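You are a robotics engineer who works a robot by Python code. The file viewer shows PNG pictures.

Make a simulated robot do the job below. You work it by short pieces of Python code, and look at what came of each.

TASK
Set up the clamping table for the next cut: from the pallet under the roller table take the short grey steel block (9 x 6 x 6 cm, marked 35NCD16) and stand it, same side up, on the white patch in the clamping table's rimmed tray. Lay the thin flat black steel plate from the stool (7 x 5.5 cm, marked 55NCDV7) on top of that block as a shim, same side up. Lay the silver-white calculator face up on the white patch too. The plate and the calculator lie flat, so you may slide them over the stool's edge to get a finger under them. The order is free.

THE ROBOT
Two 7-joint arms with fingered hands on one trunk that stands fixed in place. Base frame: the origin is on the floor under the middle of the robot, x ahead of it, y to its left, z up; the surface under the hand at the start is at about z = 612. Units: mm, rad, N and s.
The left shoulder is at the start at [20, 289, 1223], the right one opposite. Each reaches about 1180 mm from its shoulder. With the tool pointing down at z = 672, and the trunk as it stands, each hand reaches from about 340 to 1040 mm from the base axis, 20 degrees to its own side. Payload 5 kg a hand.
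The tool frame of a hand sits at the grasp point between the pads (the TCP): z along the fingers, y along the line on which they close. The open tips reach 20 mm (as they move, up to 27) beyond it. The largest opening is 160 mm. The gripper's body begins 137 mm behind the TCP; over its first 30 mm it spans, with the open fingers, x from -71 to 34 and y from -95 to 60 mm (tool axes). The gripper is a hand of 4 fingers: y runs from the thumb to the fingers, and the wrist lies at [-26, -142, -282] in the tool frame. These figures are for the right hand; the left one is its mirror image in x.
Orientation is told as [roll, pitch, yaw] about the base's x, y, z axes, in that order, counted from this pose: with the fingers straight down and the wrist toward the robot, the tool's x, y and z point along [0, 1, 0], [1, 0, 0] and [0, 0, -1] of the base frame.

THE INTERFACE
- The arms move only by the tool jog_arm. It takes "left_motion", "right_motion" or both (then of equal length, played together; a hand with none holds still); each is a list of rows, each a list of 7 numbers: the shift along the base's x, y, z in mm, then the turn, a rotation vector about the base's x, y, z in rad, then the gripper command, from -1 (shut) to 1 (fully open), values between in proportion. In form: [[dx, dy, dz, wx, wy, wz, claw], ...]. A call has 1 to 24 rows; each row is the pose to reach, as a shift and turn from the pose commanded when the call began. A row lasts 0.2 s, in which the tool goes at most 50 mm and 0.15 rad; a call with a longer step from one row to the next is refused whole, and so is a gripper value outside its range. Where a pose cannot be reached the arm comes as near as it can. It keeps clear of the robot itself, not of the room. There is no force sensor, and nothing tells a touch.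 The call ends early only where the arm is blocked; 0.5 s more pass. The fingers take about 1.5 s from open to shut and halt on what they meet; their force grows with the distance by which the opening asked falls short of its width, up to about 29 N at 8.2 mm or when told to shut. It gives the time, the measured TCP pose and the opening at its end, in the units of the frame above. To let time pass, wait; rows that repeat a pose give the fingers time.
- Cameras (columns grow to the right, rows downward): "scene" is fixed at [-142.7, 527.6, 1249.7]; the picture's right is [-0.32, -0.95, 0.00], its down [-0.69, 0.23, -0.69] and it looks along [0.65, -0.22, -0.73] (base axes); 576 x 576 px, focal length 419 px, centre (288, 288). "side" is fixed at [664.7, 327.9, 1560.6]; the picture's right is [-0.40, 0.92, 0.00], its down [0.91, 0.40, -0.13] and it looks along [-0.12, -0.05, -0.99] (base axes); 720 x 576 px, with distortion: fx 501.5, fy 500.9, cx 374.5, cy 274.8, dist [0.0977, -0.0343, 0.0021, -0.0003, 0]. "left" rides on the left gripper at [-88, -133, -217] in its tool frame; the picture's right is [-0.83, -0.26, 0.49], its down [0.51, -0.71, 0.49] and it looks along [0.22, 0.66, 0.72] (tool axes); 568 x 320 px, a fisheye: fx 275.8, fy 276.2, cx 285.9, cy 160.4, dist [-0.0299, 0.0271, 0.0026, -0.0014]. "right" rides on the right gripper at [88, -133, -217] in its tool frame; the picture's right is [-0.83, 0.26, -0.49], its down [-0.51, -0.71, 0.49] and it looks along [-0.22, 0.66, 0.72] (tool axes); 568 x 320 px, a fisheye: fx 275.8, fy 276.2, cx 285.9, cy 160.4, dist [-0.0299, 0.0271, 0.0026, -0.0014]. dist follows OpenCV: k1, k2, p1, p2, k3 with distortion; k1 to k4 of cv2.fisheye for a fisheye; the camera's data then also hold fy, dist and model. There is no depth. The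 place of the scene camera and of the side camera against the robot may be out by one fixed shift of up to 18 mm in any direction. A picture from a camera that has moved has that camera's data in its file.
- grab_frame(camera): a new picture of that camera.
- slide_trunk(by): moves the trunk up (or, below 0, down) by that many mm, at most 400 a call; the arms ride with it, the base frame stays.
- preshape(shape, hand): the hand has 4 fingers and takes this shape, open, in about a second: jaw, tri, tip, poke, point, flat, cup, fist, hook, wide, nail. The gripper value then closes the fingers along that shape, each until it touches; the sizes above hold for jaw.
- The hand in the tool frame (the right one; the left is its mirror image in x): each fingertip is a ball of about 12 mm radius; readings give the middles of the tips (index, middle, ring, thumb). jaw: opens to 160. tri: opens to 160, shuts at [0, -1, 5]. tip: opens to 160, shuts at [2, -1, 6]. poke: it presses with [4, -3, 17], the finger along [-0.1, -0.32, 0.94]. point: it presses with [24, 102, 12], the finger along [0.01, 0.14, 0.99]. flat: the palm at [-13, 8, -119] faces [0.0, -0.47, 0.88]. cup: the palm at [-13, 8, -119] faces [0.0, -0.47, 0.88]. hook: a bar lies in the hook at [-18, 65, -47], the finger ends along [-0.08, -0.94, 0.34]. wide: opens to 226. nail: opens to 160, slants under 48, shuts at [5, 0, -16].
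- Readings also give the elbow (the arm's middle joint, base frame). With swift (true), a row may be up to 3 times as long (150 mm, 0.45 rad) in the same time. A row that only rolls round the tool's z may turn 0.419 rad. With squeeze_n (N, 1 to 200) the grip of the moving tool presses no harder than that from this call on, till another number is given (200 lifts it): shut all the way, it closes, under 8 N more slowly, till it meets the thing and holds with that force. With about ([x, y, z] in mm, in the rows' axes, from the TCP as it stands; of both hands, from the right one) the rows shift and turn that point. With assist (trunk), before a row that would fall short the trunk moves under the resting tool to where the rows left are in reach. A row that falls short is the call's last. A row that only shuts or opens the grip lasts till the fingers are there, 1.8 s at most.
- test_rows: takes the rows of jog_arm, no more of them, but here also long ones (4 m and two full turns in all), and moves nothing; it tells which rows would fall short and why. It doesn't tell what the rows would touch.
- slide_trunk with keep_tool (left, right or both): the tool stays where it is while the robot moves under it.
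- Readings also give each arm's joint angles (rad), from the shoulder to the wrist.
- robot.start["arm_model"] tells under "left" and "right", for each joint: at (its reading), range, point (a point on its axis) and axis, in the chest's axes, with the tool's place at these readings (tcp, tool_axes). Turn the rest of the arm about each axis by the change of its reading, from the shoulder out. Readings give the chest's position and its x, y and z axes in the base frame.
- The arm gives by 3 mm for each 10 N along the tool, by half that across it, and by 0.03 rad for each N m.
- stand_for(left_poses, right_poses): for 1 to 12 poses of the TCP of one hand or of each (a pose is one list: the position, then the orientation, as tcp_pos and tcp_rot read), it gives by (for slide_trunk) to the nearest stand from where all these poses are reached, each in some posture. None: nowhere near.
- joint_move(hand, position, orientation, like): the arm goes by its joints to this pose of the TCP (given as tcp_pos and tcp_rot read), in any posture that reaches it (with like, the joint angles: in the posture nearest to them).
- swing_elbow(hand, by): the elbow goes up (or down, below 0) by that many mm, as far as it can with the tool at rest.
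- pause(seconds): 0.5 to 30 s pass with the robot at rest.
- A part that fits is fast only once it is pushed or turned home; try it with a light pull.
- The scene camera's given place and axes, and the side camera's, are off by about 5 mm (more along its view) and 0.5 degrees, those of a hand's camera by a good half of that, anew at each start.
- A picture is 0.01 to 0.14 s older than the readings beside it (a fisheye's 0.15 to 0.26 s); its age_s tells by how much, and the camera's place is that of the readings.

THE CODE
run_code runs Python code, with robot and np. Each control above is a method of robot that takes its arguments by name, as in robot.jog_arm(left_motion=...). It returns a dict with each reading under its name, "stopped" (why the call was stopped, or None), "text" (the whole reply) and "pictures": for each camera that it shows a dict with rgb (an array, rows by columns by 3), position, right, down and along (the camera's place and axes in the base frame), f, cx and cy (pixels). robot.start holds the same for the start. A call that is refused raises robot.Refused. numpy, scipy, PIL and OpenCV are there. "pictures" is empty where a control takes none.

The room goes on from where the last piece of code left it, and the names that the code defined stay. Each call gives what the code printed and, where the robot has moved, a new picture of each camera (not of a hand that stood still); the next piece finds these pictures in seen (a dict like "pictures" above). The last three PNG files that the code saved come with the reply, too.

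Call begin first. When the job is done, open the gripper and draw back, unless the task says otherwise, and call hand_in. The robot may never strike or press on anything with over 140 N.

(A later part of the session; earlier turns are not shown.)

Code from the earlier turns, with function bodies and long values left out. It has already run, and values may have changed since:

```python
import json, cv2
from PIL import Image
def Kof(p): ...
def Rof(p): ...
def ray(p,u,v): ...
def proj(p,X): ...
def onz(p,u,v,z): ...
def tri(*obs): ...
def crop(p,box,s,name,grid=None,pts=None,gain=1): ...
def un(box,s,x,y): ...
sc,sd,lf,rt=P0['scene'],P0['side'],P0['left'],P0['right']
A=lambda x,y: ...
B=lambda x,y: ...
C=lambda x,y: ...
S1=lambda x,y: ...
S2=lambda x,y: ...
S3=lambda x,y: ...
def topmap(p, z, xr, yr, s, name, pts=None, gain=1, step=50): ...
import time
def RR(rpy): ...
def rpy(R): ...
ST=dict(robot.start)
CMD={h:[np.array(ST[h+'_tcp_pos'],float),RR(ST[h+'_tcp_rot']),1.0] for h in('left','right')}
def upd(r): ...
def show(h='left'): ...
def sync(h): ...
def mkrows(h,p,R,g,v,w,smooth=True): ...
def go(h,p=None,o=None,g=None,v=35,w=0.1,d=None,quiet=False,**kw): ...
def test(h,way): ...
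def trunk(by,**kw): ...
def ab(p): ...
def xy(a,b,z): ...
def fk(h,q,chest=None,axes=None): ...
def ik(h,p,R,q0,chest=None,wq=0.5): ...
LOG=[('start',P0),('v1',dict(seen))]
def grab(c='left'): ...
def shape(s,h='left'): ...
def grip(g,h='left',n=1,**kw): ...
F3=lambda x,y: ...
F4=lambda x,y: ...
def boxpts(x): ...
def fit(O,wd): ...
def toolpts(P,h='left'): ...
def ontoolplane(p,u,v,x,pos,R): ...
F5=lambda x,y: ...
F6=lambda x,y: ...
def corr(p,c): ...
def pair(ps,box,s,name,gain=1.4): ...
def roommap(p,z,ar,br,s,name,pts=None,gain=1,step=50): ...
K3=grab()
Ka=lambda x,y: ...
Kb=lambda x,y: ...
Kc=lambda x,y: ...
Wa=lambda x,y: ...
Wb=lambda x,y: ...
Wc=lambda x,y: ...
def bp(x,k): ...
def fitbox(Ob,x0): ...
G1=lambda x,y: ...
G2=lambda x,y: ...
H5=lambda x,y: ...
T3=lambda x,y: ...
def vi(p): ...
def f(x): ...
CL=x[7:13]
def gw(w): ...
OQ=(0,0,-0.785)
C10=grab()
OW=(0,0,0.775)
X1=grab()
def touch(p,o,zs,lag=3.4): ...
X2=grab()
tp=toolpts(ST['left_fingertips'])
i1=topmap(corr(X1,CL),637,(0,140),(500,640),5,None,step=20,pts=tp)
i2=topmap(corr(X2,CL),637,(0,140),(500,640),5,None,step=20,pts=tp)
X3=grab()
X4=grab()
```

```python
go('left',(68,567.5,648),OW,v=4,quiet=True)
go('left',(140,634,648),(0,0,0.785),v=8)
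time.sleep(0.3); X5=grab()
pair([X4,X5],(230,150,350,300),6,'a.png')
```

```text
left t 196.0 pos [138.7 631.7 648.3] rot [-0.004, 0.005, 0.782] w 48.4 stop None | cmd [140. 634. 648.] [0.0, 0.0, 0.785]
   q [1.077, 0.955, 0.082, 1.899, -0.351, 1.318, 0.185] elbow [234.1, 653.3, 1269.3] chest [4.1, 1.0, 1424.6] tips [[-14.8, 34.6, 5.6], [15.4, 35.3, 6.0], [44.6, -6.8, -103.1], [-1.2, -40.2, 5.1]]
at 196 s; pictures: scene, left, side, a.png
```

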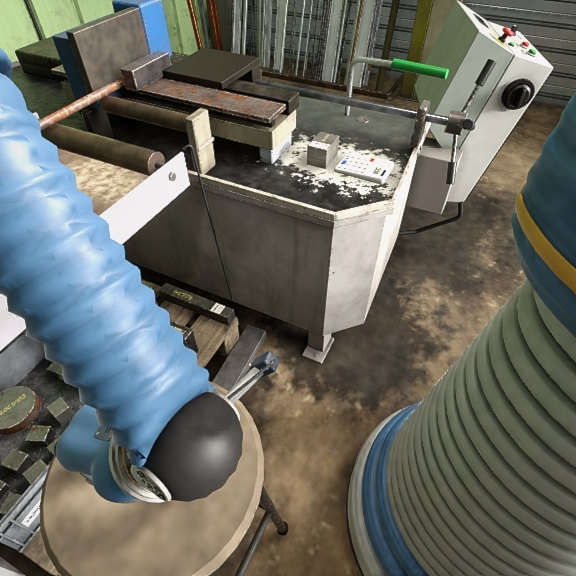

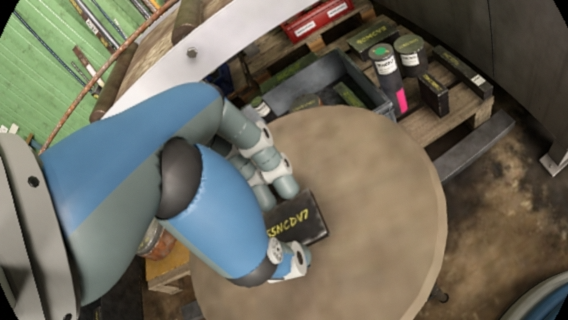

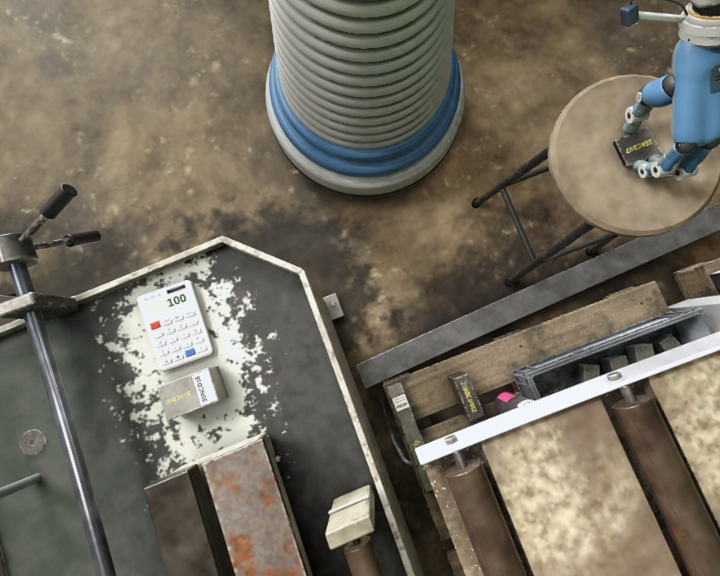

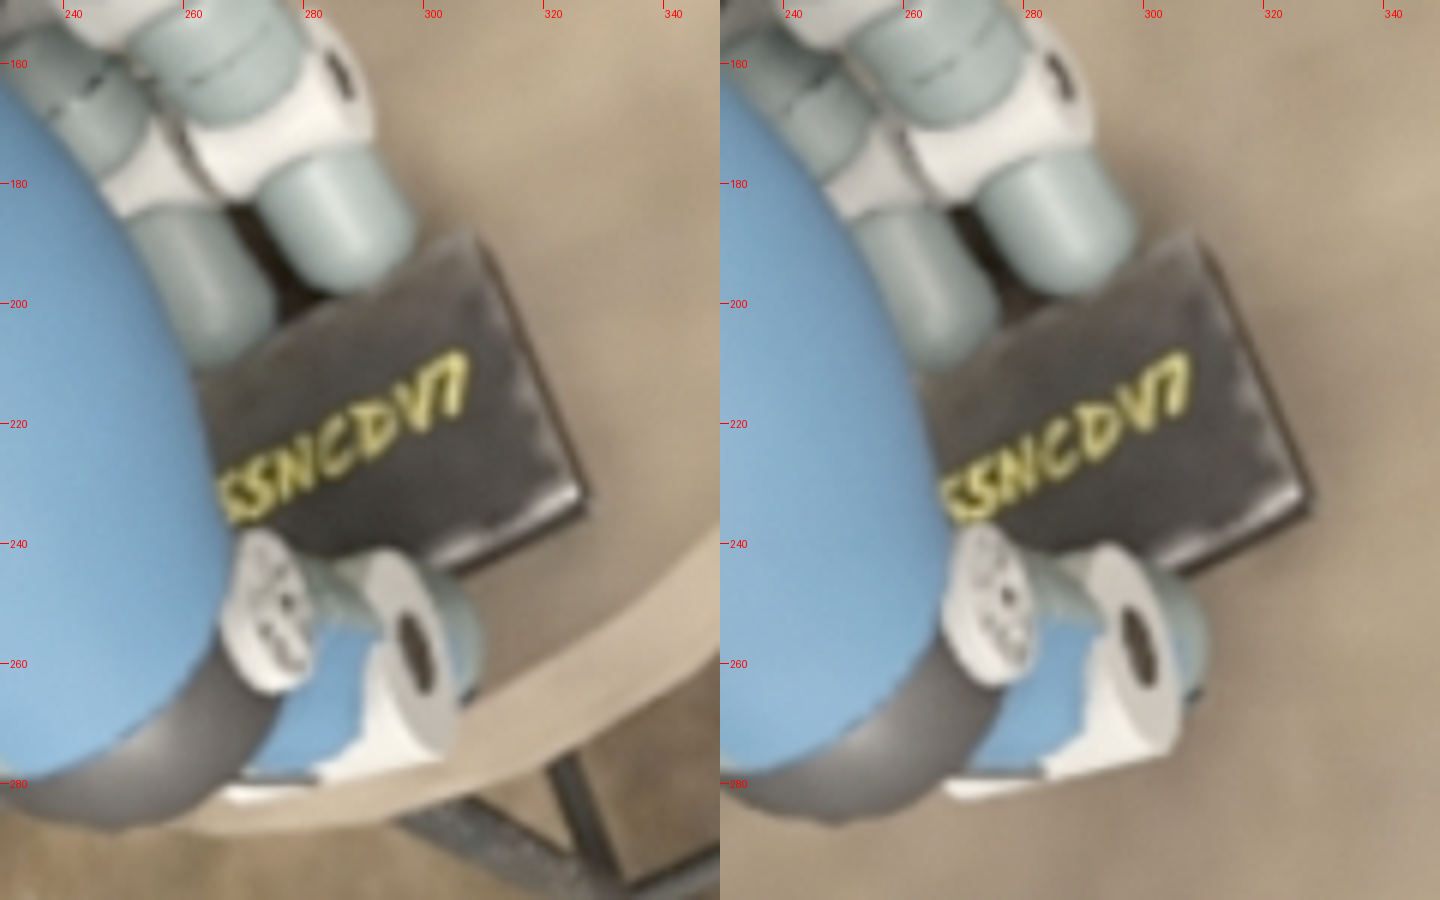

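```python
go('left',(140,634,646),(0,0,0.785),v=4,quiet=True)
grip(gw(42),n=3,squeeze_n=25); show(); time.sleep(0.3); X6=grab()
go('left',(140,634,653),(0,0,0.785),v=2); time.sleep(0.4); X7=grab()
upd(robot.pause(seconds=2)); show(); X8=grab()
pair([X6,X7,X8],(230,150,350,300),5,'a.png')
```

```text
g -0.475 w 47.3 [[-15.0, 33.9, 6.0], [14.7, 34.7, 5.5], [44.6, -6.8, -103.1], [0.5, -39.7, 5.4]] None
left t 197.5 pos [139.1 633.5 648.3] rot [-0.004, 0.003, 0.787] w 47.3 stop None | cmd [140. 634. 646.] [0.0, 0.0, 0.785]
   q [1.077, 0.955, 0.084, 1.899, -0.346, 1.316, 0.187] elbow [233.5, 650.2, 1268.8] chest [3.9, 0.5, 1424.7] tips [[-15.0, 33.9, 6.0], [14.7, 34.7, 5.5], [44.6, -6.8, -103.1], [0.5, -39.7, 5.4]]
left t 199.3 pos [140.8 632.7 653.9] rot [-0.001, 0.007, 0.789] w 44.1 stop None | cmd [140. 634. 653.] [0.0, 0.0, 0.785]
   q [1.103, 0.962, 0.066, 1.915, -0.349, 1.314, 0.178] elbow [233.3, 657.0, 1273.3] chest [4.2, 0.8, 1424.7] tips [[-14.5, 33.4, 6.4], [14.7, 32.9, 6.0], [45.0, -7.9, -101.0], [1.0, -32.9, 3.9]]
left t 201.3 pos [140.9 634.6 656.6] rot [-0.001, -0.001, 0.787] w 38.7 stop None | cmd [140. 634. 653.] [0.0, 0.0, 0.785]
   q [1.103, 0.963, 0.066, 1.916, -0.349, 1.319, 0.176] elbow [233.3, 657.0, 1273.3] chest [4.2, 0.7, 1424.6] tips [[-14.4, 30.4, 7.1], [14.7, 29.7, 6.7], [45.2, -10.1, -90.3], [-0.5, -31.6, 4.2]]
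at 201 s; pictures: scene, left, side, a.png
```

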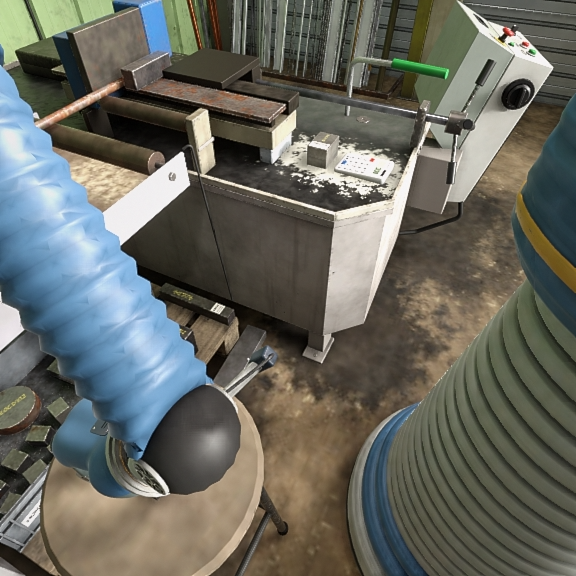

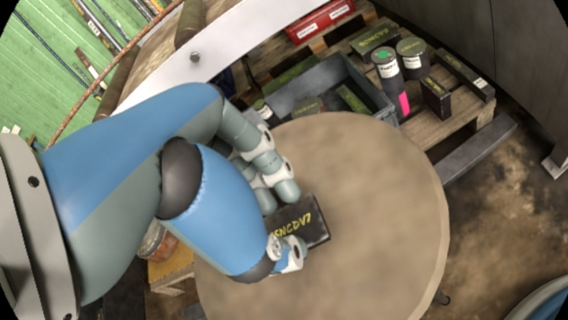

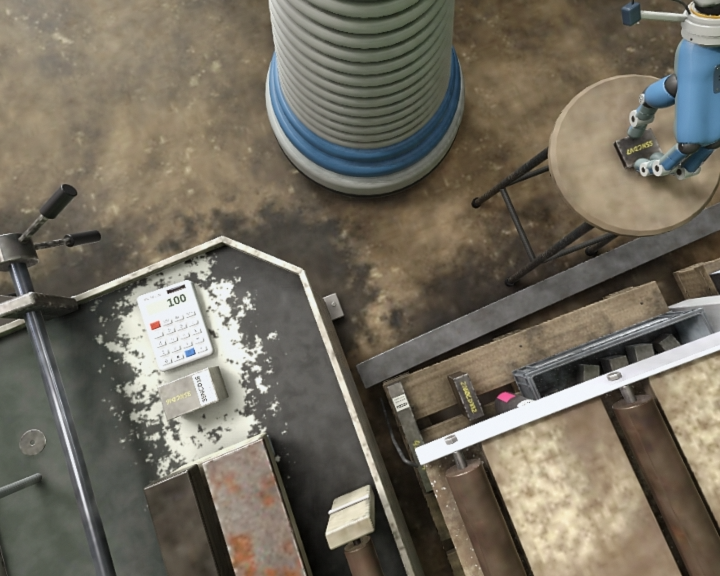

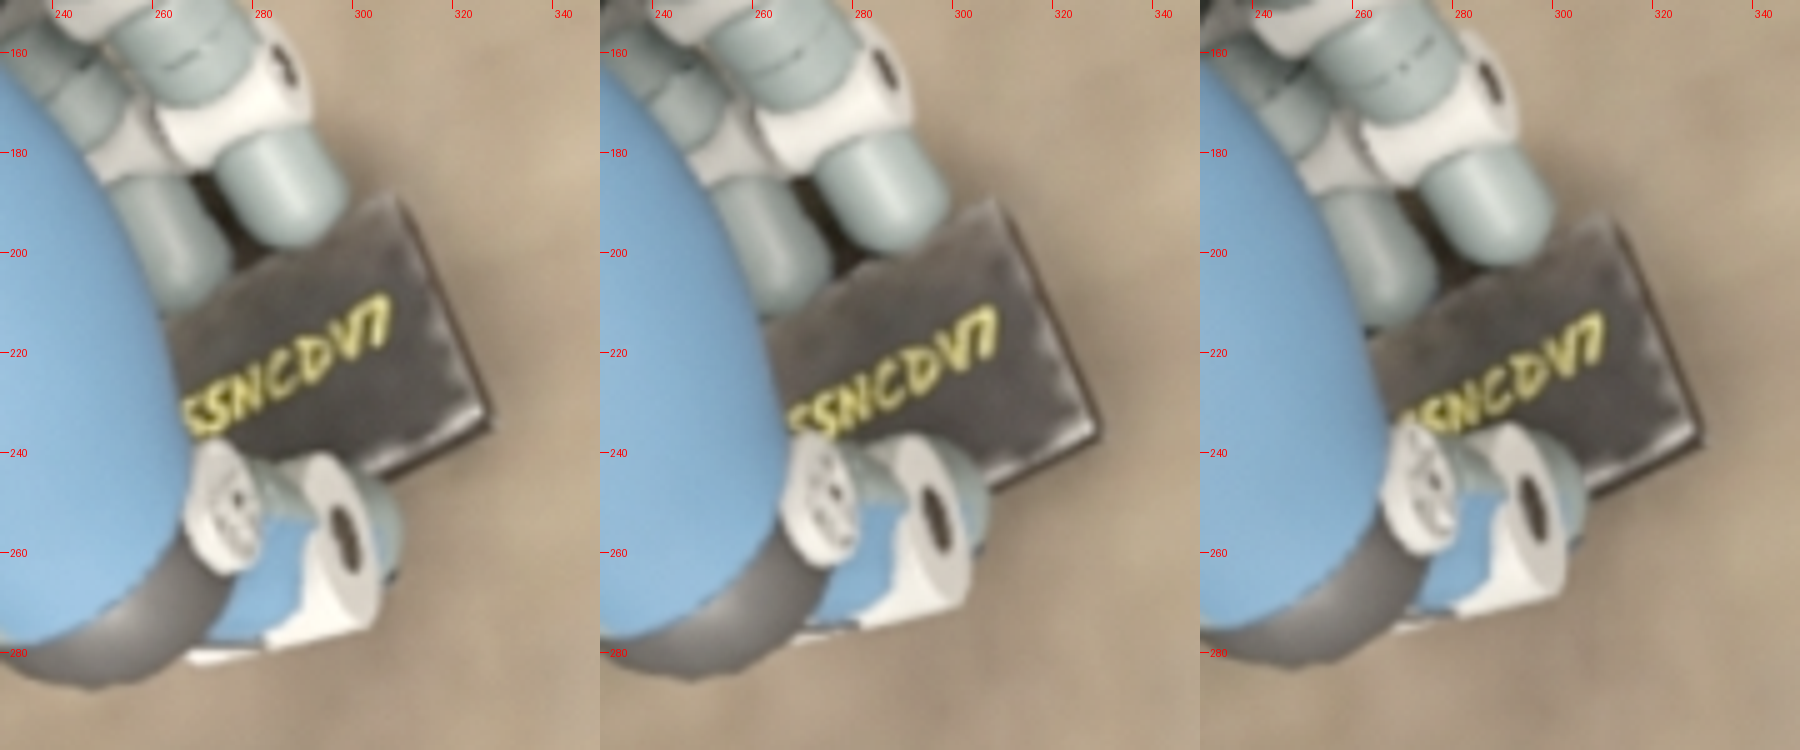

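```python
OW=(0,0,0.785)
go('left',(140,634,660),OW,v=4,quiet=True)
grip(gw(68),n=2); time.sleep(0.3); Y0=grab()
go('left',(140,634,647.5),OW,v=4)
grip(gw(45),n=4,squeeze_n=8)
go('left',xy(440,349.3,647.7),OW,v=8); time.sleep(0.3); Y1=grab()
go('left',xy(414,349.3,647.7),OW,v=4); time.sleep(0.3); Y2=grab()
print(ab(ST['left_tcp_pos']))
tp=toolpts(ST['left_fingertips'])
i1=roommap(corr(Y2,CL),630,(350,490),(270,410),5,None,step=10,pts=tp); i2=roommap(corr(Y2,CL),638,(350,490),(270,410),5,None,step=10,pts=tp)
Image.fromarray(np.hstack([np.array(i) for i in (i1,i2)])).save('a.png')
crop(grab('side'),(560,30,680,150),7,'b.png')
```

```text
g -0.15000000000000002 w 66.6 [[-15.2, 46.8, 6.1], [15.2, 46.2, 6.2], [44.7, -11.3, -87.5], [-0.4, -48.0, 5.1]] None
left t 205.2 pos [140.8 634.  648.7] rot [-0.002, -0.001, 0.787] w 66.8 stop None | cmd [140.  634.  647.5] [0.0, 0.0, 0.785]
   q [1.079, 0.953, 0.082, 1.897, -0.344, 1.319, 0.185] elbow [233.6, 652.3, 1269.3] chest [4.6, 0.7, 1422.9] tips [[-15.2, 46.8, 6.1], [15.2, 46.2, 6.2], [44.7, -11.3, -87.5], [-0.4, -48.0, 5.1]]
g -0.4375 w 51.8 [[-15.5, 36.7, 6.6], [16.2, 38.4, 5.8], [44.8, -8.0, -102.0], [0.1, -38.2, 4.0]] None
left t 210.4 pos [ 64.9 557.4 648.8] rot [-0.001, -0.006, 0.786] w 49.9 stop None | cmd [ 64.1 558.1 647.7] [0.0, 0.0, 0.785]
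   q [0.836, 0.881, 0.215, 1.976, -0.316, 1.571, 0.18] elbow [215.6, 628.1, 1203.6] chest [5.2, -1.0, 1421.6] tips [[-14.4, 38.0, 7.4], [14.9, 38.6, 6.9], [45.3, -7.4, -103.2], [-1.3, -37.5, 4.0]]
left t 212.7 pos [ 45.7 539.6 649.3] rot [-0.001, -0.006, 0.786] w 49.9 stop None | cmd [ 45.7 539.7 647.7] [0.0, 0.0, 0.785]
   q [0.775, 0.853, 0.246, 1.984, -0.305, 1.628, 0.183] elbow [205.0, 622.3, 1184.2] chest [5.1, -1.0, 1421.5] tips [[-14.4, 38.0, 7.4], [14.9, 38.6, 6.9], [45.3, -7.4, -103.2], [-1.3, -37.5, 4.0]]
[413.9 349.2 649.3]
at 213 s; pictures: scene, left, side, a.png, b.png
```

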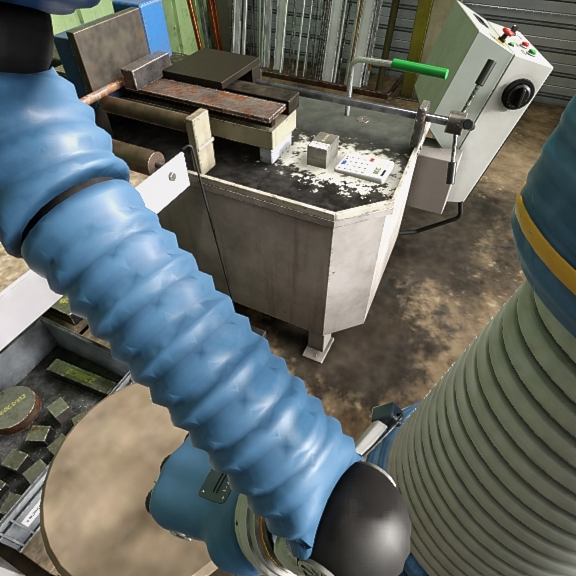

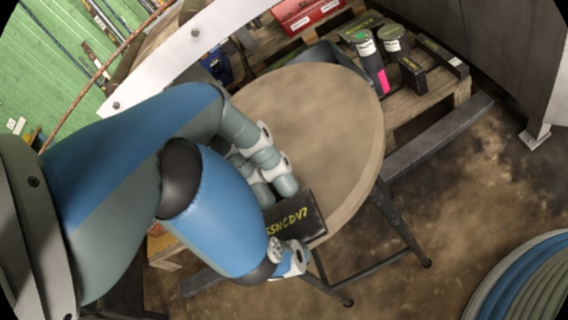

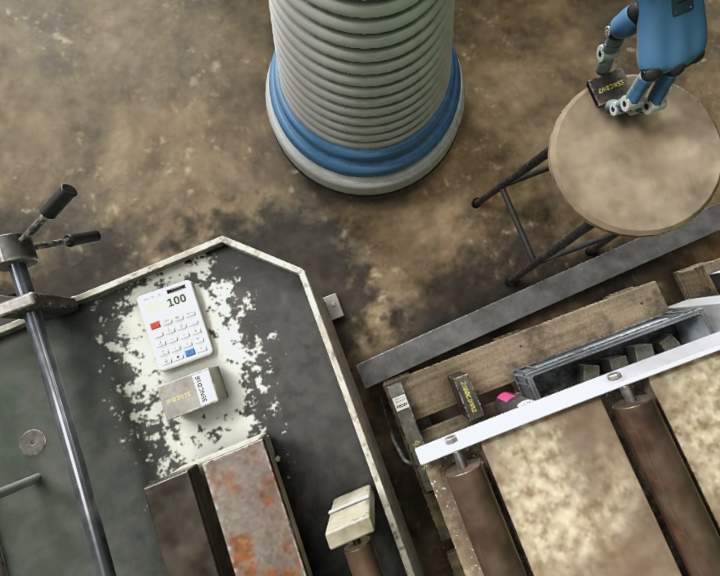

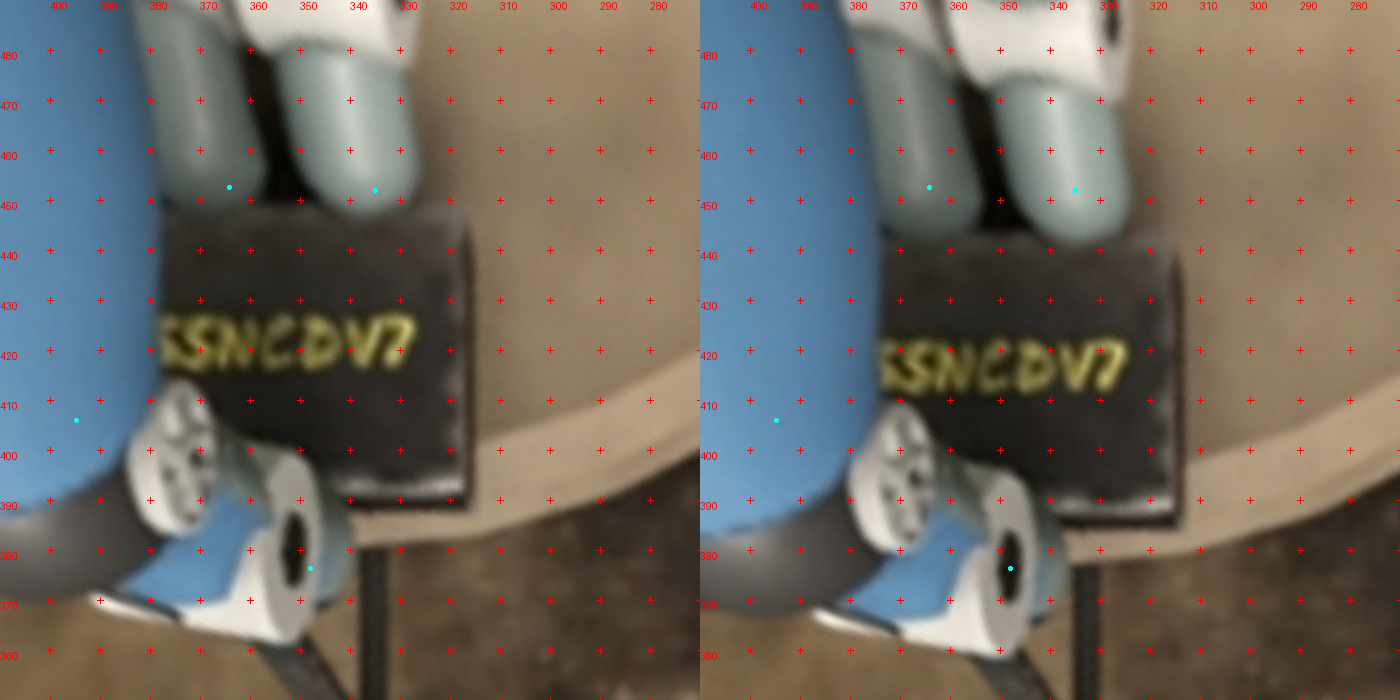

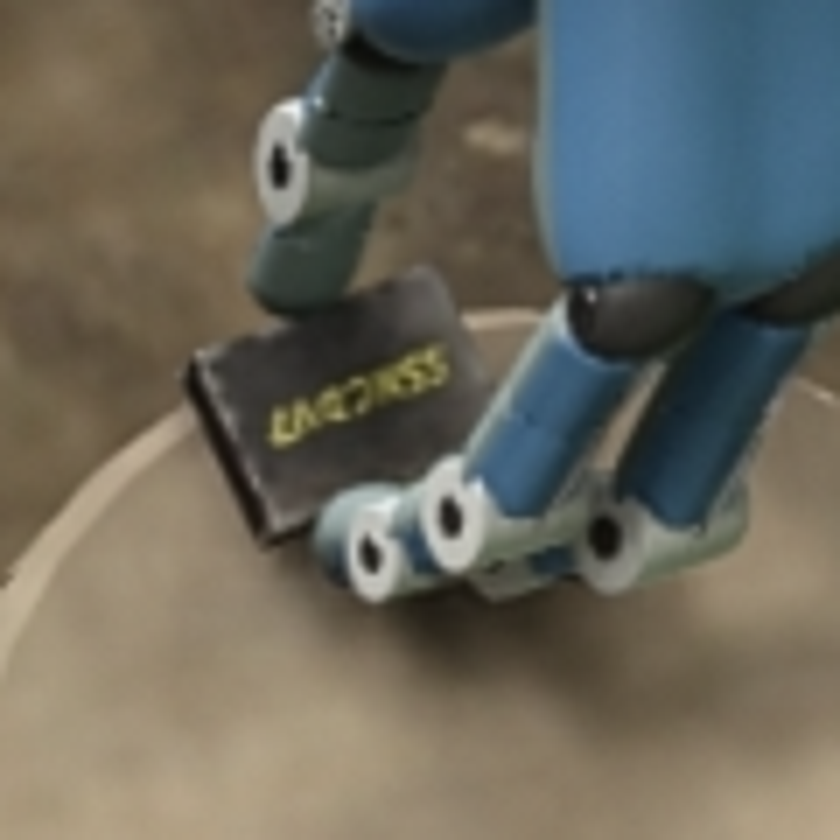

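```python
go('left',xy(407,349.3,647.7),OW,v=3,quiet=True)
grip(gw(66),n=2); time.sleep(0.3); Y3=grab()
OT=(0,-0.22,0.785)
go('left',xy(407.5,350,652),OW,v=4,quiet=True)
go('left',xy(407.5,350,646),OT,v=4,w=0.05)
for z in (642,640):
    go('left',xy(407.5,350,z),OT,v=3,quiet=True); print(z,ab(ST['left_tcp_pos']),ST['left_tcp_rot'],[ab(t) for t in toolpts(ST['left_fingertips'])])
time.sleep(0.3); Y4=grab()
tp=toolpts(ST['left_fingertips'])
i1=roommap(corr(Y3,CL),638,(350,490),(270,410),5,None,step=10,pts=tp); i2=roommap(corr(Y4,CL),638,(350,490),(270,410),5,None,step=10,pts=tp)
Image.fromarray(np.hstack([np.array(i) for i in (i1,i2)])).save('a.png')
crop(grab('side'),(560,30,680,150),7,'b.png')
```

```text
g -0.17500000000000004 w 67.0 [[-15.8, 46.4, 5.3], [15.1, 44.3, 5.8], [44.6, -11.2, -86.8], [0.7, -45.9, 4.1]] None
left t 218.2 pos [ 41.3 534.5 646.3] rot [-0.003, -0.221, 0.788] w 65.8 stop None | cmd [ 40.7 535.6 646. ] [-0.0, -0.22, 0.785]
   q [0.567, 0.756, 0.389, 1.878, -0.223, 1.904, 0.199] elbow [174.1, 587.7, 1122.1] chest [4.0, -0.3, 1422.5] tips [[-14.6, 45.1, 5.9], [15.1, 44.3, 5.8], [44.6, -11.2, -86.8], [0.7, -45.9, 4.1]]
642 [406.7 349.5 642.3] [-0.002, -0.223, 0.788] [array([452. , 335. , 646.5]), array([451.1, 364.7, 646.4]), array([376.4, 394.2, 724.4]), array([362.8, 350.1, 628.1])]
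640 [407.9 349.3 640. ] [-0.002, -0.221, 0.788] [array([453.2, 334.8, 644.2]), array([452.3, 364.5, 644. ]), array([377.8, 394. , 722.1]), array([364. , 349.9, 625.9])]
at 220 s; pictures: scene, left, side, a.png, b.png
```

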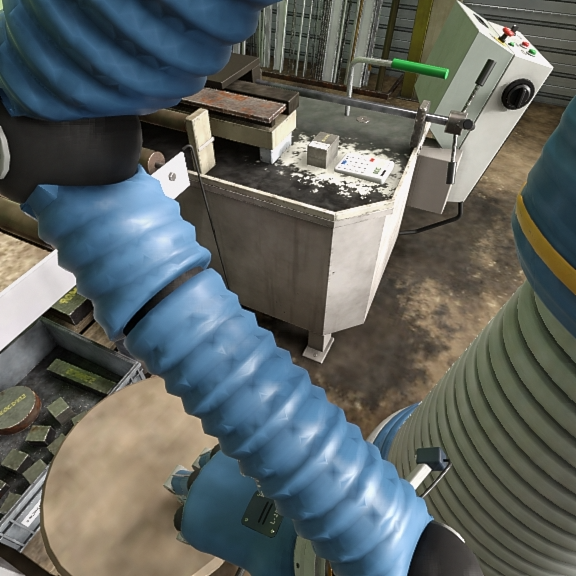

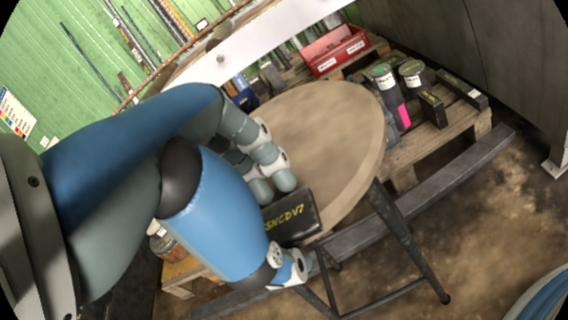

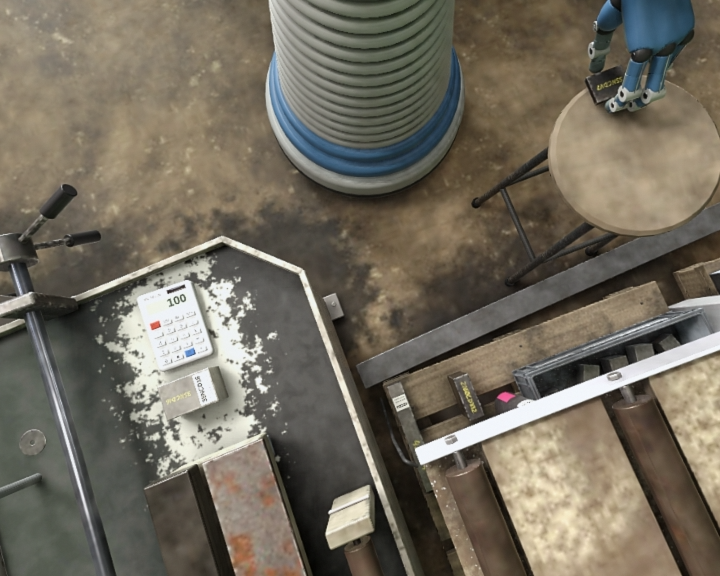

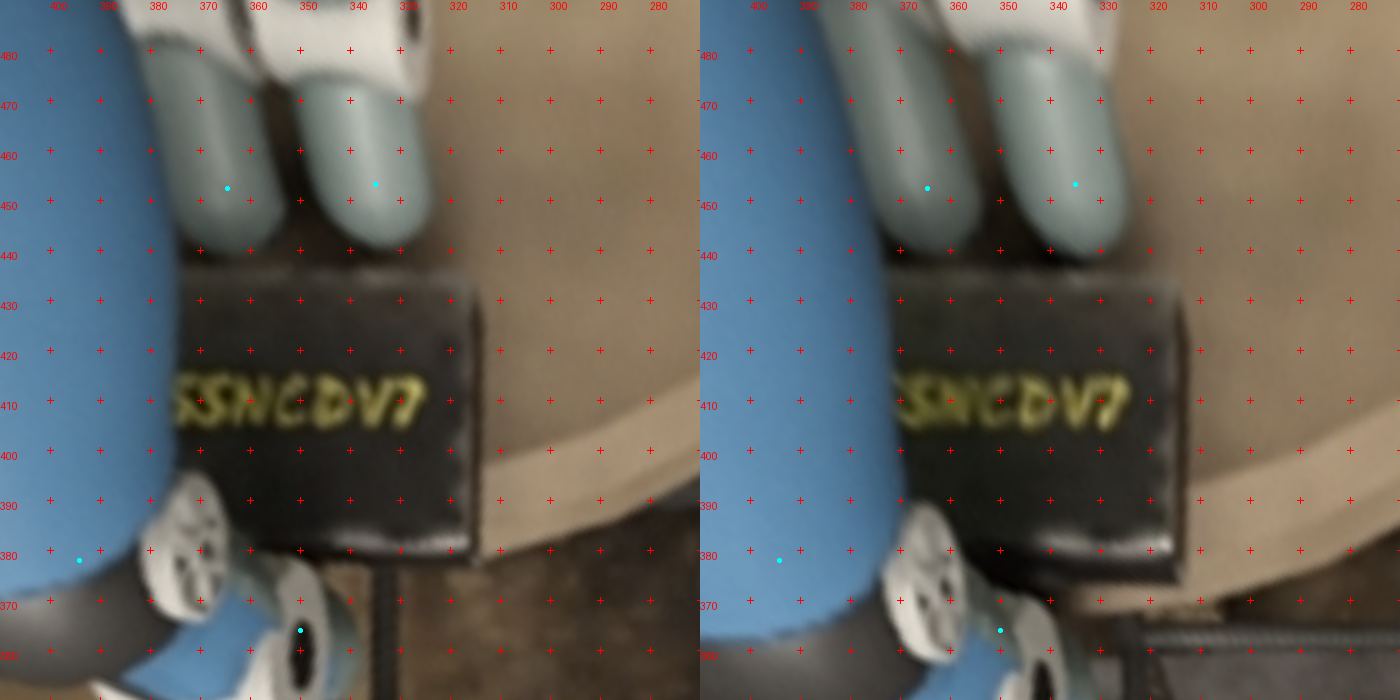

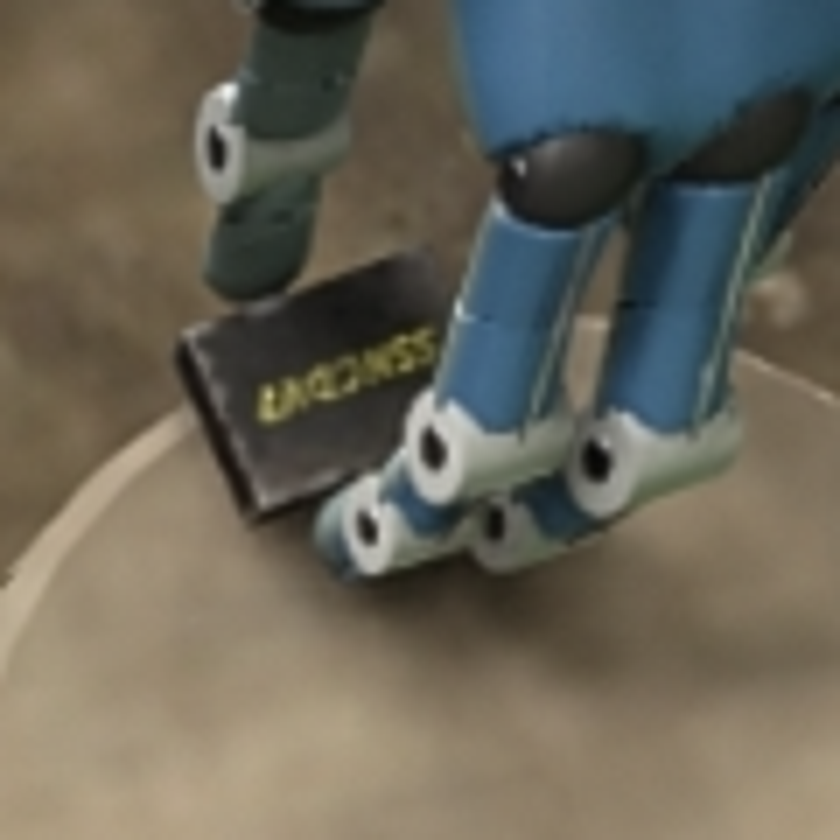

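```python
go('left',xy(407.5,350,638.7),OT,v=3,quiet=True)
grip(gw(56),squeeze_n=20); grip(gw(43),n=4); show()
print([ab(t) for t in toolpts(ST['left_fingertips'])])
time.sleep(0.3); Y5=grab()
go('left',xy(407.5,350,646),OT,v=2); time.sleep(0.4); Y6=grab()
upd(robot.pause(seconds=2)); show(); Y7=grab()
pair([Y5,Y6,Y7],(230,150,350,300),5,'a.png')
crop(grab('side'),(560,30,680,150),7,'b.png')
```

```text
g -0.30000000000000004 w 54.6 [[-14.8, 39.9, 5.8], [14.9, 40.3, 5.3], [45.0, -8.5, -100.7], [0.7, -39.1, 4.7]] None
g -0.4625 w 52.6 [[-15.4, 39.0, 6.0], [16.2, 39.4, 5.5], [45.6, -6.9, -103.2], [0.4, -37.2, 4.1]] None
left t 222.8 pos [ 40.9 535.2 640. ] rot [-0.001, -0.22, 0.787] w 52.6 stop None | cmd [ 40.7 535.6 638.7] [-0.0, -0.22, 0.785]
   q [0.557, 0.747, 0.396, 1.857, -0.215, 1.894, 0.202] elbow [170.7, 580.9, 1118.7] chest [4.1, -0.5, 1422.5] tips [[-15.4, 39.0, 6.0], [16.2, 39.4, 5.5], [45.6, -6.9, -103.2], [0.4, -37.2, 4.1]]
[array([446.8, 334.2, 642.7]), array([447. , 365.8, 643.2]), array([378. , 395.2, 739.2]), array([372. , 349.9, 627.9])]
left t 224.2 pos [ 39.4 535.4 644.8] rot [0.001, -0.219, 0.787] w 51.5 stop None | cmd [ 40.7 535.6 646. ] [-0.0, -0.22, 0.785]
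   q [0.565, 0.752, 0.389, 1.874, -0.218, 1.901, 0.199] elbow [173.0, 587.6, 1123.0] chest [4.1, -0.1, 1422.5] tips [[-14.7, 37.9, 6.8], [16.2, 39.4, 5.5], [45.6, -6.9, -103.2], [0.4, -37.2, 4.1]]
left t 226.2 pos [ 40.9 534.2 645.8] rot [-0.001, -0.219, 0.787] w 51.5 stop None | cmd [ 40.7 535.6 646. ] [-0.0, -0.22, 0.785]
   q [0.565, 0.752, 0.389, 1.874, -0.218, 1.901, 0.199] elbow [173.6, 583.9, 1123.9] chest [4.0, -0.1, 1422.5] tips [[-14.7, 37.9, 6.8], [16.2, 39.4, 5.5], [45.6, -6.9, -103.2], [0.4, -37.2, 4.1]]
at 226 s; pictures: scene, left, side, a.png, b.png
```

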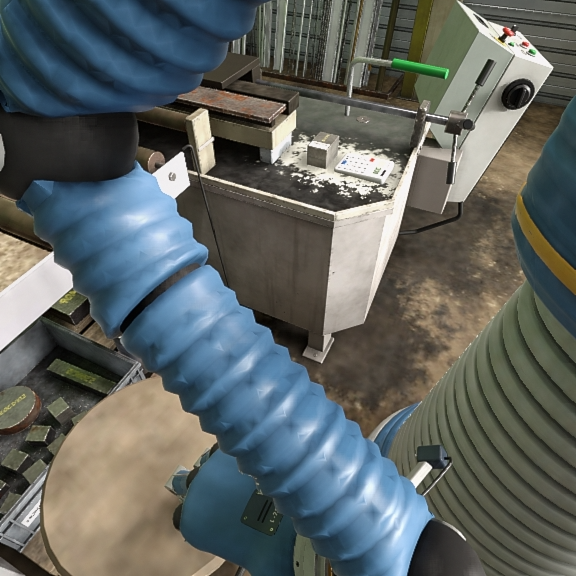

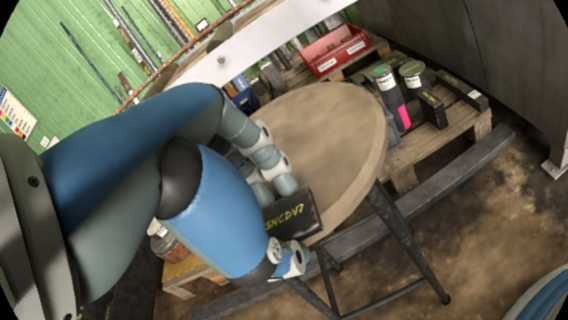

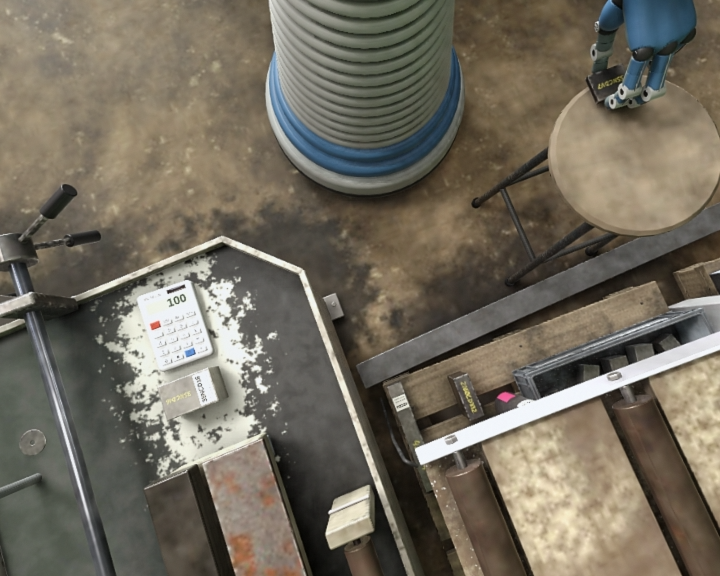

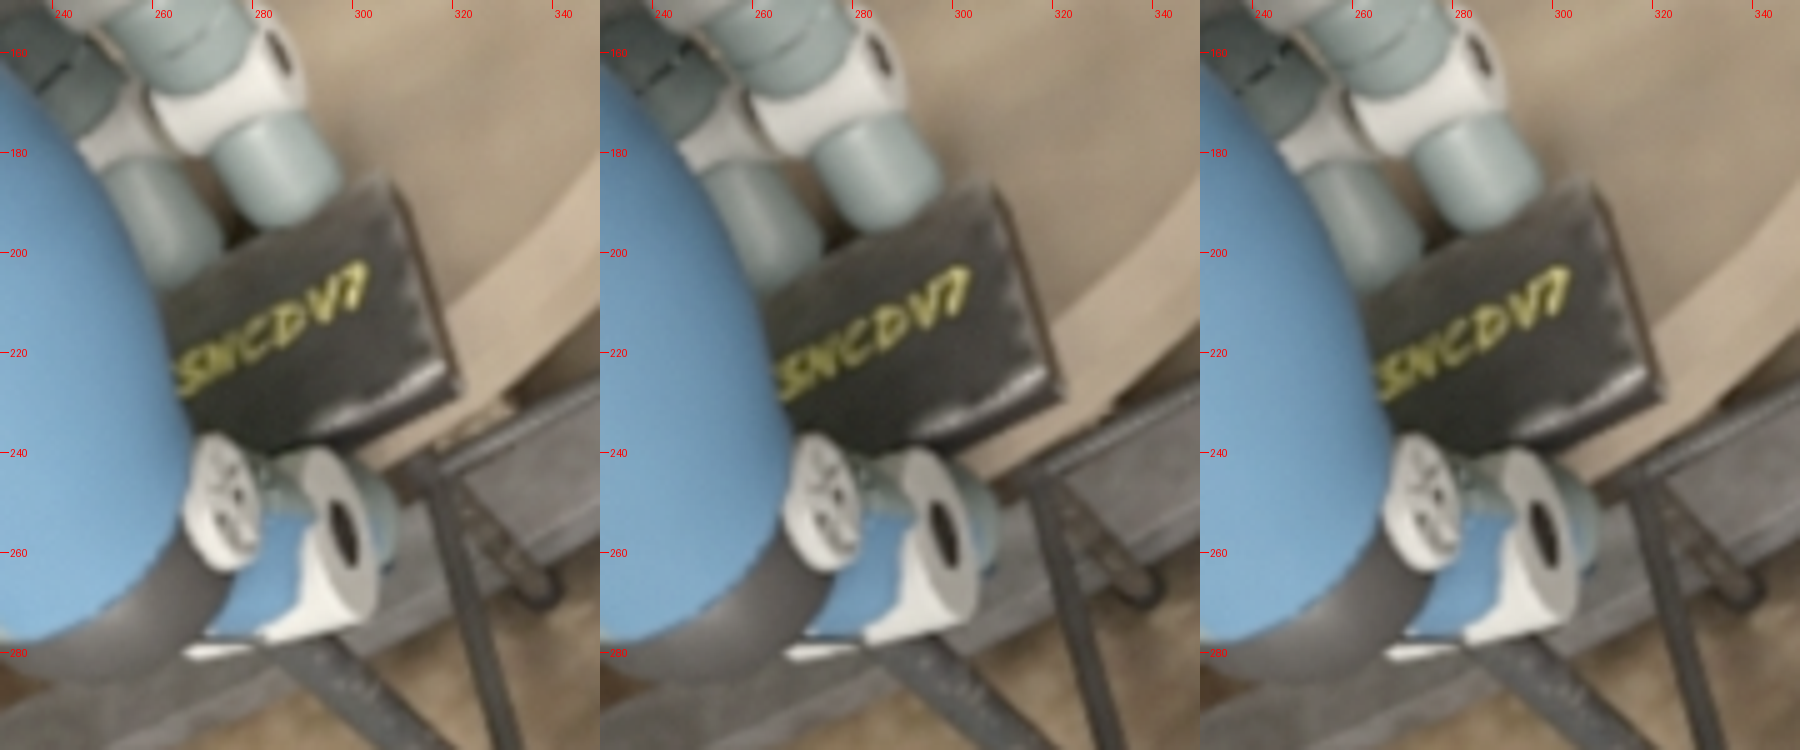

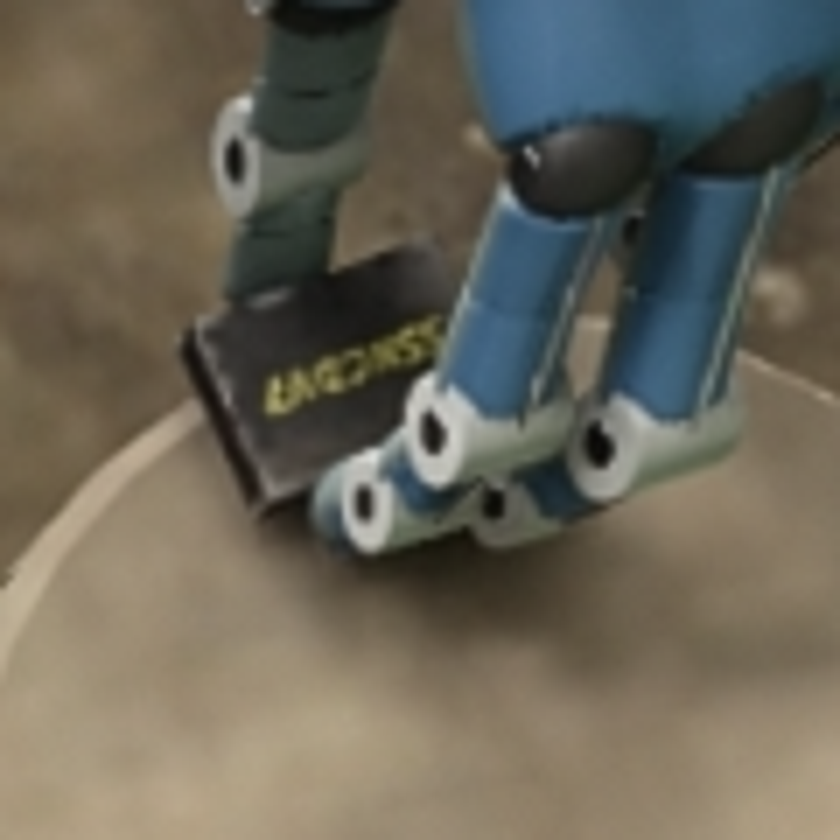

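```python
def drift(p,q,box=(272,188,322,228)):
    a=cv2.cvtColor(p['rgb'],cv2.COLOR_RGB2GRAY).astype(np.float32); b=cv2.cvtColor(q['rgb'],cv2.COLOR_RGB2GRAY).astype(np.float32)
    def ch(p):
        x=p['rgb'].astype(np.float32); y=np.clip((x[...,0]+x[...,1])/2-x[...,2]-25,0,None)[200:226,278:306]
        return np.array([(y.sum(0)*np.arange(278,306)).sum(),(y.sum(1)*np.arange(200,226)).sum()])/y.sum()
    t=cv2.resize(a[200:224,276:306],None,fx=8,fy=8,interpolation=cv2.INTER_CUBIC); im=cv2.resize(b[194:230,270:312],None,fx=8,fy=8,interpolation=cv2.INTER_CUBIC)
    m=cv2.matchTemplate(im,t,cv2.TM_CCOEFF_NORMED); _,mx,_,l=cv2.minMaxLoc(m); return (l[0]/8-6,l[1]/8-6,round(mx,2))
go('left',xy(409,350,661),OT,v=4,quiet=True)
go('left',xy(530,350,661),OT,v=12); time.sleep(0.4); Y8=grab(); print(drift(Y7,Y8))
upd(robot.pause(seconds=15)); Y9=grab(); print(drift(Y7,Y9),ST['left_grip_width'])
g=CMD['left'][2]
rows=[[0,0,z,0,0,0,g] for z in (10,20,10,0,10,20,10,0)]+[[x,x,0,0,0,0,g] for x in (15,30,15,0,-15,0)]+[[x,-x,0,0,0,0,g] for x in (20,0,-20,0)]
upd(robot.jog_arm(left_motion=rows)); time.sleep(0.4); Y10=grab(); print(drift(Y7,Y10)); show()
pair([Y7,Y9,Y10],(230,150,350,300),5,'a.png')
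```

```text
left t 231.3 pos [127.3 622.6 660.1] rot [-0.001, -0.219, 0.787] w 51.2 stop None | cmd [127.3 622.3 661. ] [-0.0, -0.22, 0.785]
   q [0.846, 0.899, 0.244, 1.888, -0.281, 1.676, 0.171] elbow [209.9, 634.8, 1208.2] chest [4.7, 1.6, 1423.1] tips [[-14.7, 37.9, 6.8], [16.2, 39.4, 5.5], [45.6, -6.9, -103.2], [0.4, -37.2, 4.1]]
(0.0, -0.125, 0.98)
(0.0, 0.375, 0.98) 51.5
(0.25, 0.125, 0.98)
left t 250.5 pos [126.9 622.5 660.6] rot [0.0, -0.22, 0.789] w 51.4 stop None | cmd [127.3 622.3 661. ] [-0.0, -0.22, 0.785]
   q [0.845, 0.902, 0.248, 1.892, -0.283, 1.677, 0.166] elbow [210.8, 637.2, 1211.1] chest [5.0, 0.5, 1422.6] tips [[-14.7, 37.9, 6.8], [14.5, 38.0, 6.2], [45.6, -6.9, -103.2], [0.0, -38.4, 4.2]]
at 250 s; pictures: scene, left, side, a.png
```

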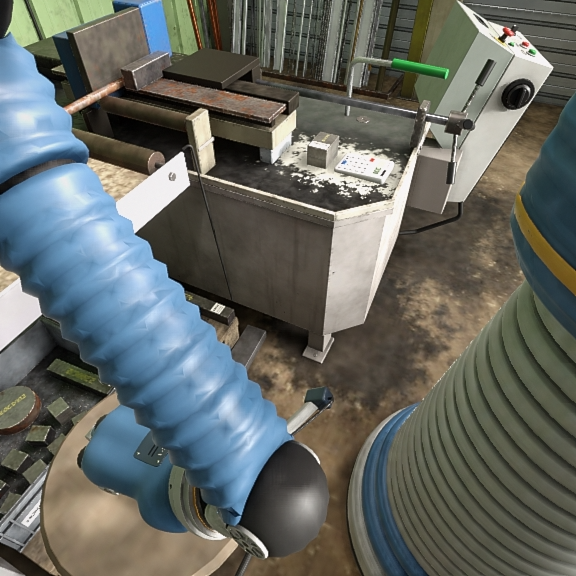

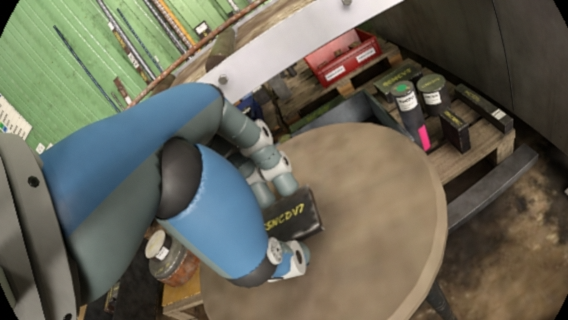

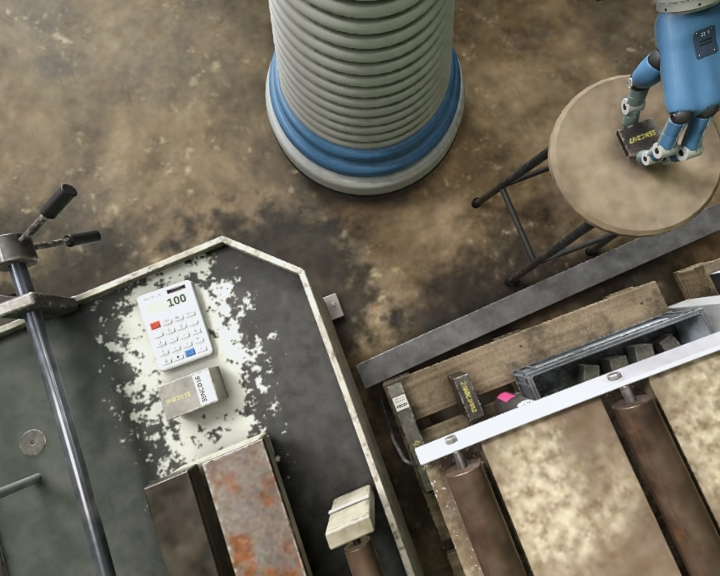

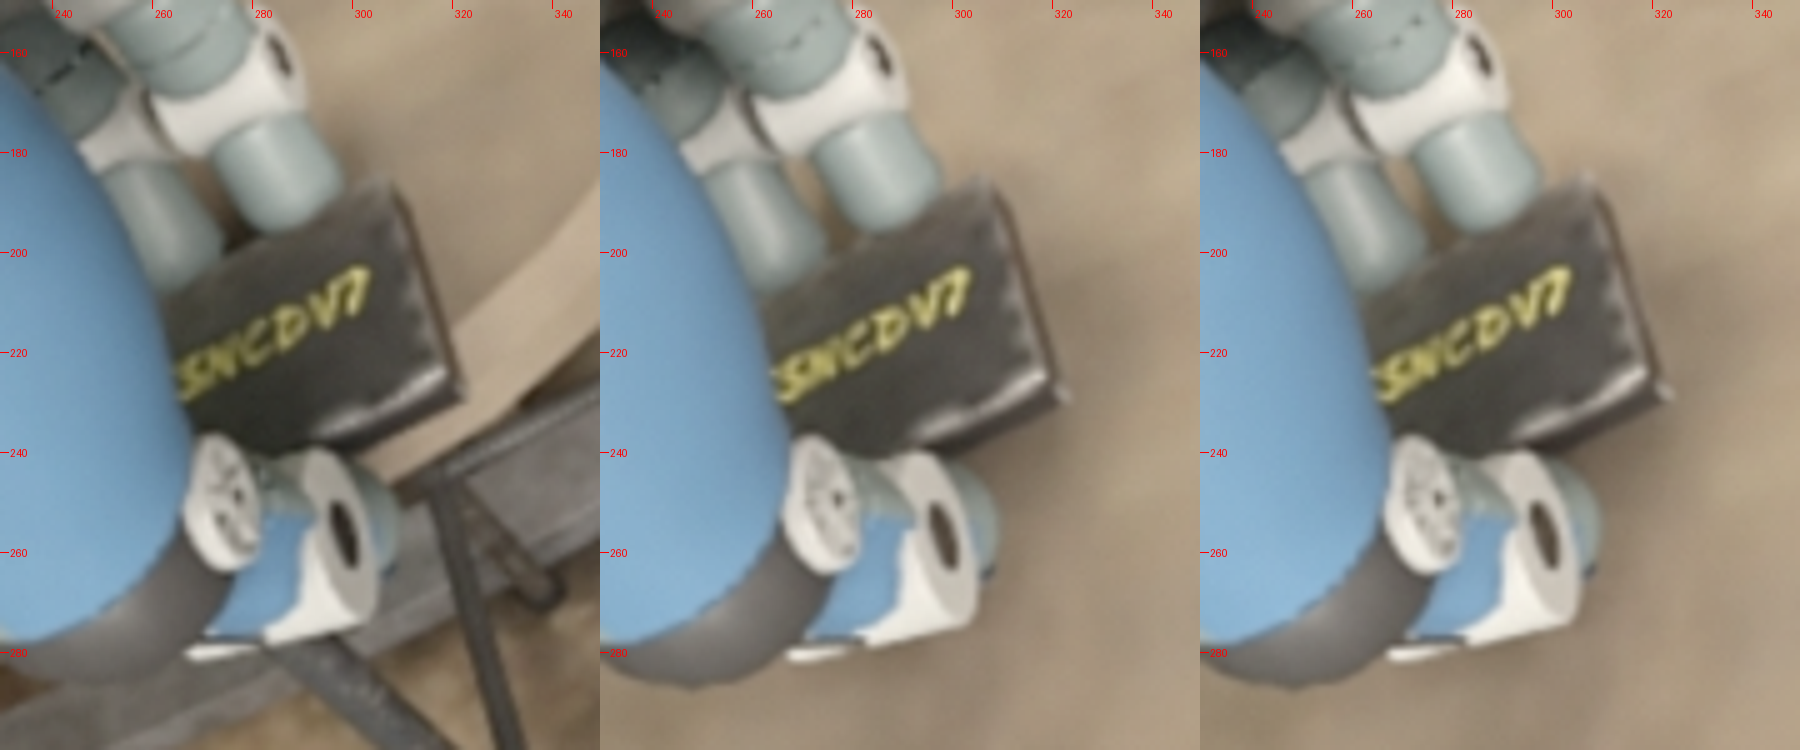

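```python
OF=(0,-0.22,0.778)
print(robot.stand_for(left_poses=[[*xy(671,-572,682),*OF],[*xy(660,-572,740),*OF]])['text'])
q=np.array([2.2,-0.3,0,1.9,0.2,0.3,0.3])
for cz in (1150,1200,1250):
    qq,e=ik('left',xy(671,-572,682),RR(OF),q,chest=[9,-2,cz]); print(cz,np.round(qq,2).tolist(),round(e,1))
X,e=tri((sc,426,102),(corr(K3,CL),491,27)); print('post top',ab(X),e)
X,e=tri((sc,447,73),(corr(LOG[1][1]['right'],np.zeros(6)),241,121)); print('green end',ab(X),e)
test('left',[((300,560,800),OT),((500,420,920),OT)])
```

```text
by: -400.0
1150 [1.65, -0.23, 0.56, 0.88, 1.44, 1.14, -1.06] 0.0
1200 [1.54, -0.24, 0.56, 0.77, 1.4, 1.12, -1.07] 0.0
1250 [1.4, -0.26, 0.58, 0.62, 1.34, 1.11, -1.11] 0.0
post top [ 449.4 -787.   742.7] [2.1 2.1]
green end [ 418.2 -839.3  806.1] [3.3 3.3]
every row is in reach
left fingertips at the last pose, as now bent (base frame): [[538.0, 436.0, 922.0], [517.0, 457.0, 922.0], [448.0, 431.0, 1019.0], [475.0, 393.0, 907.0]]
at 250 s; pictures: scene, side
```

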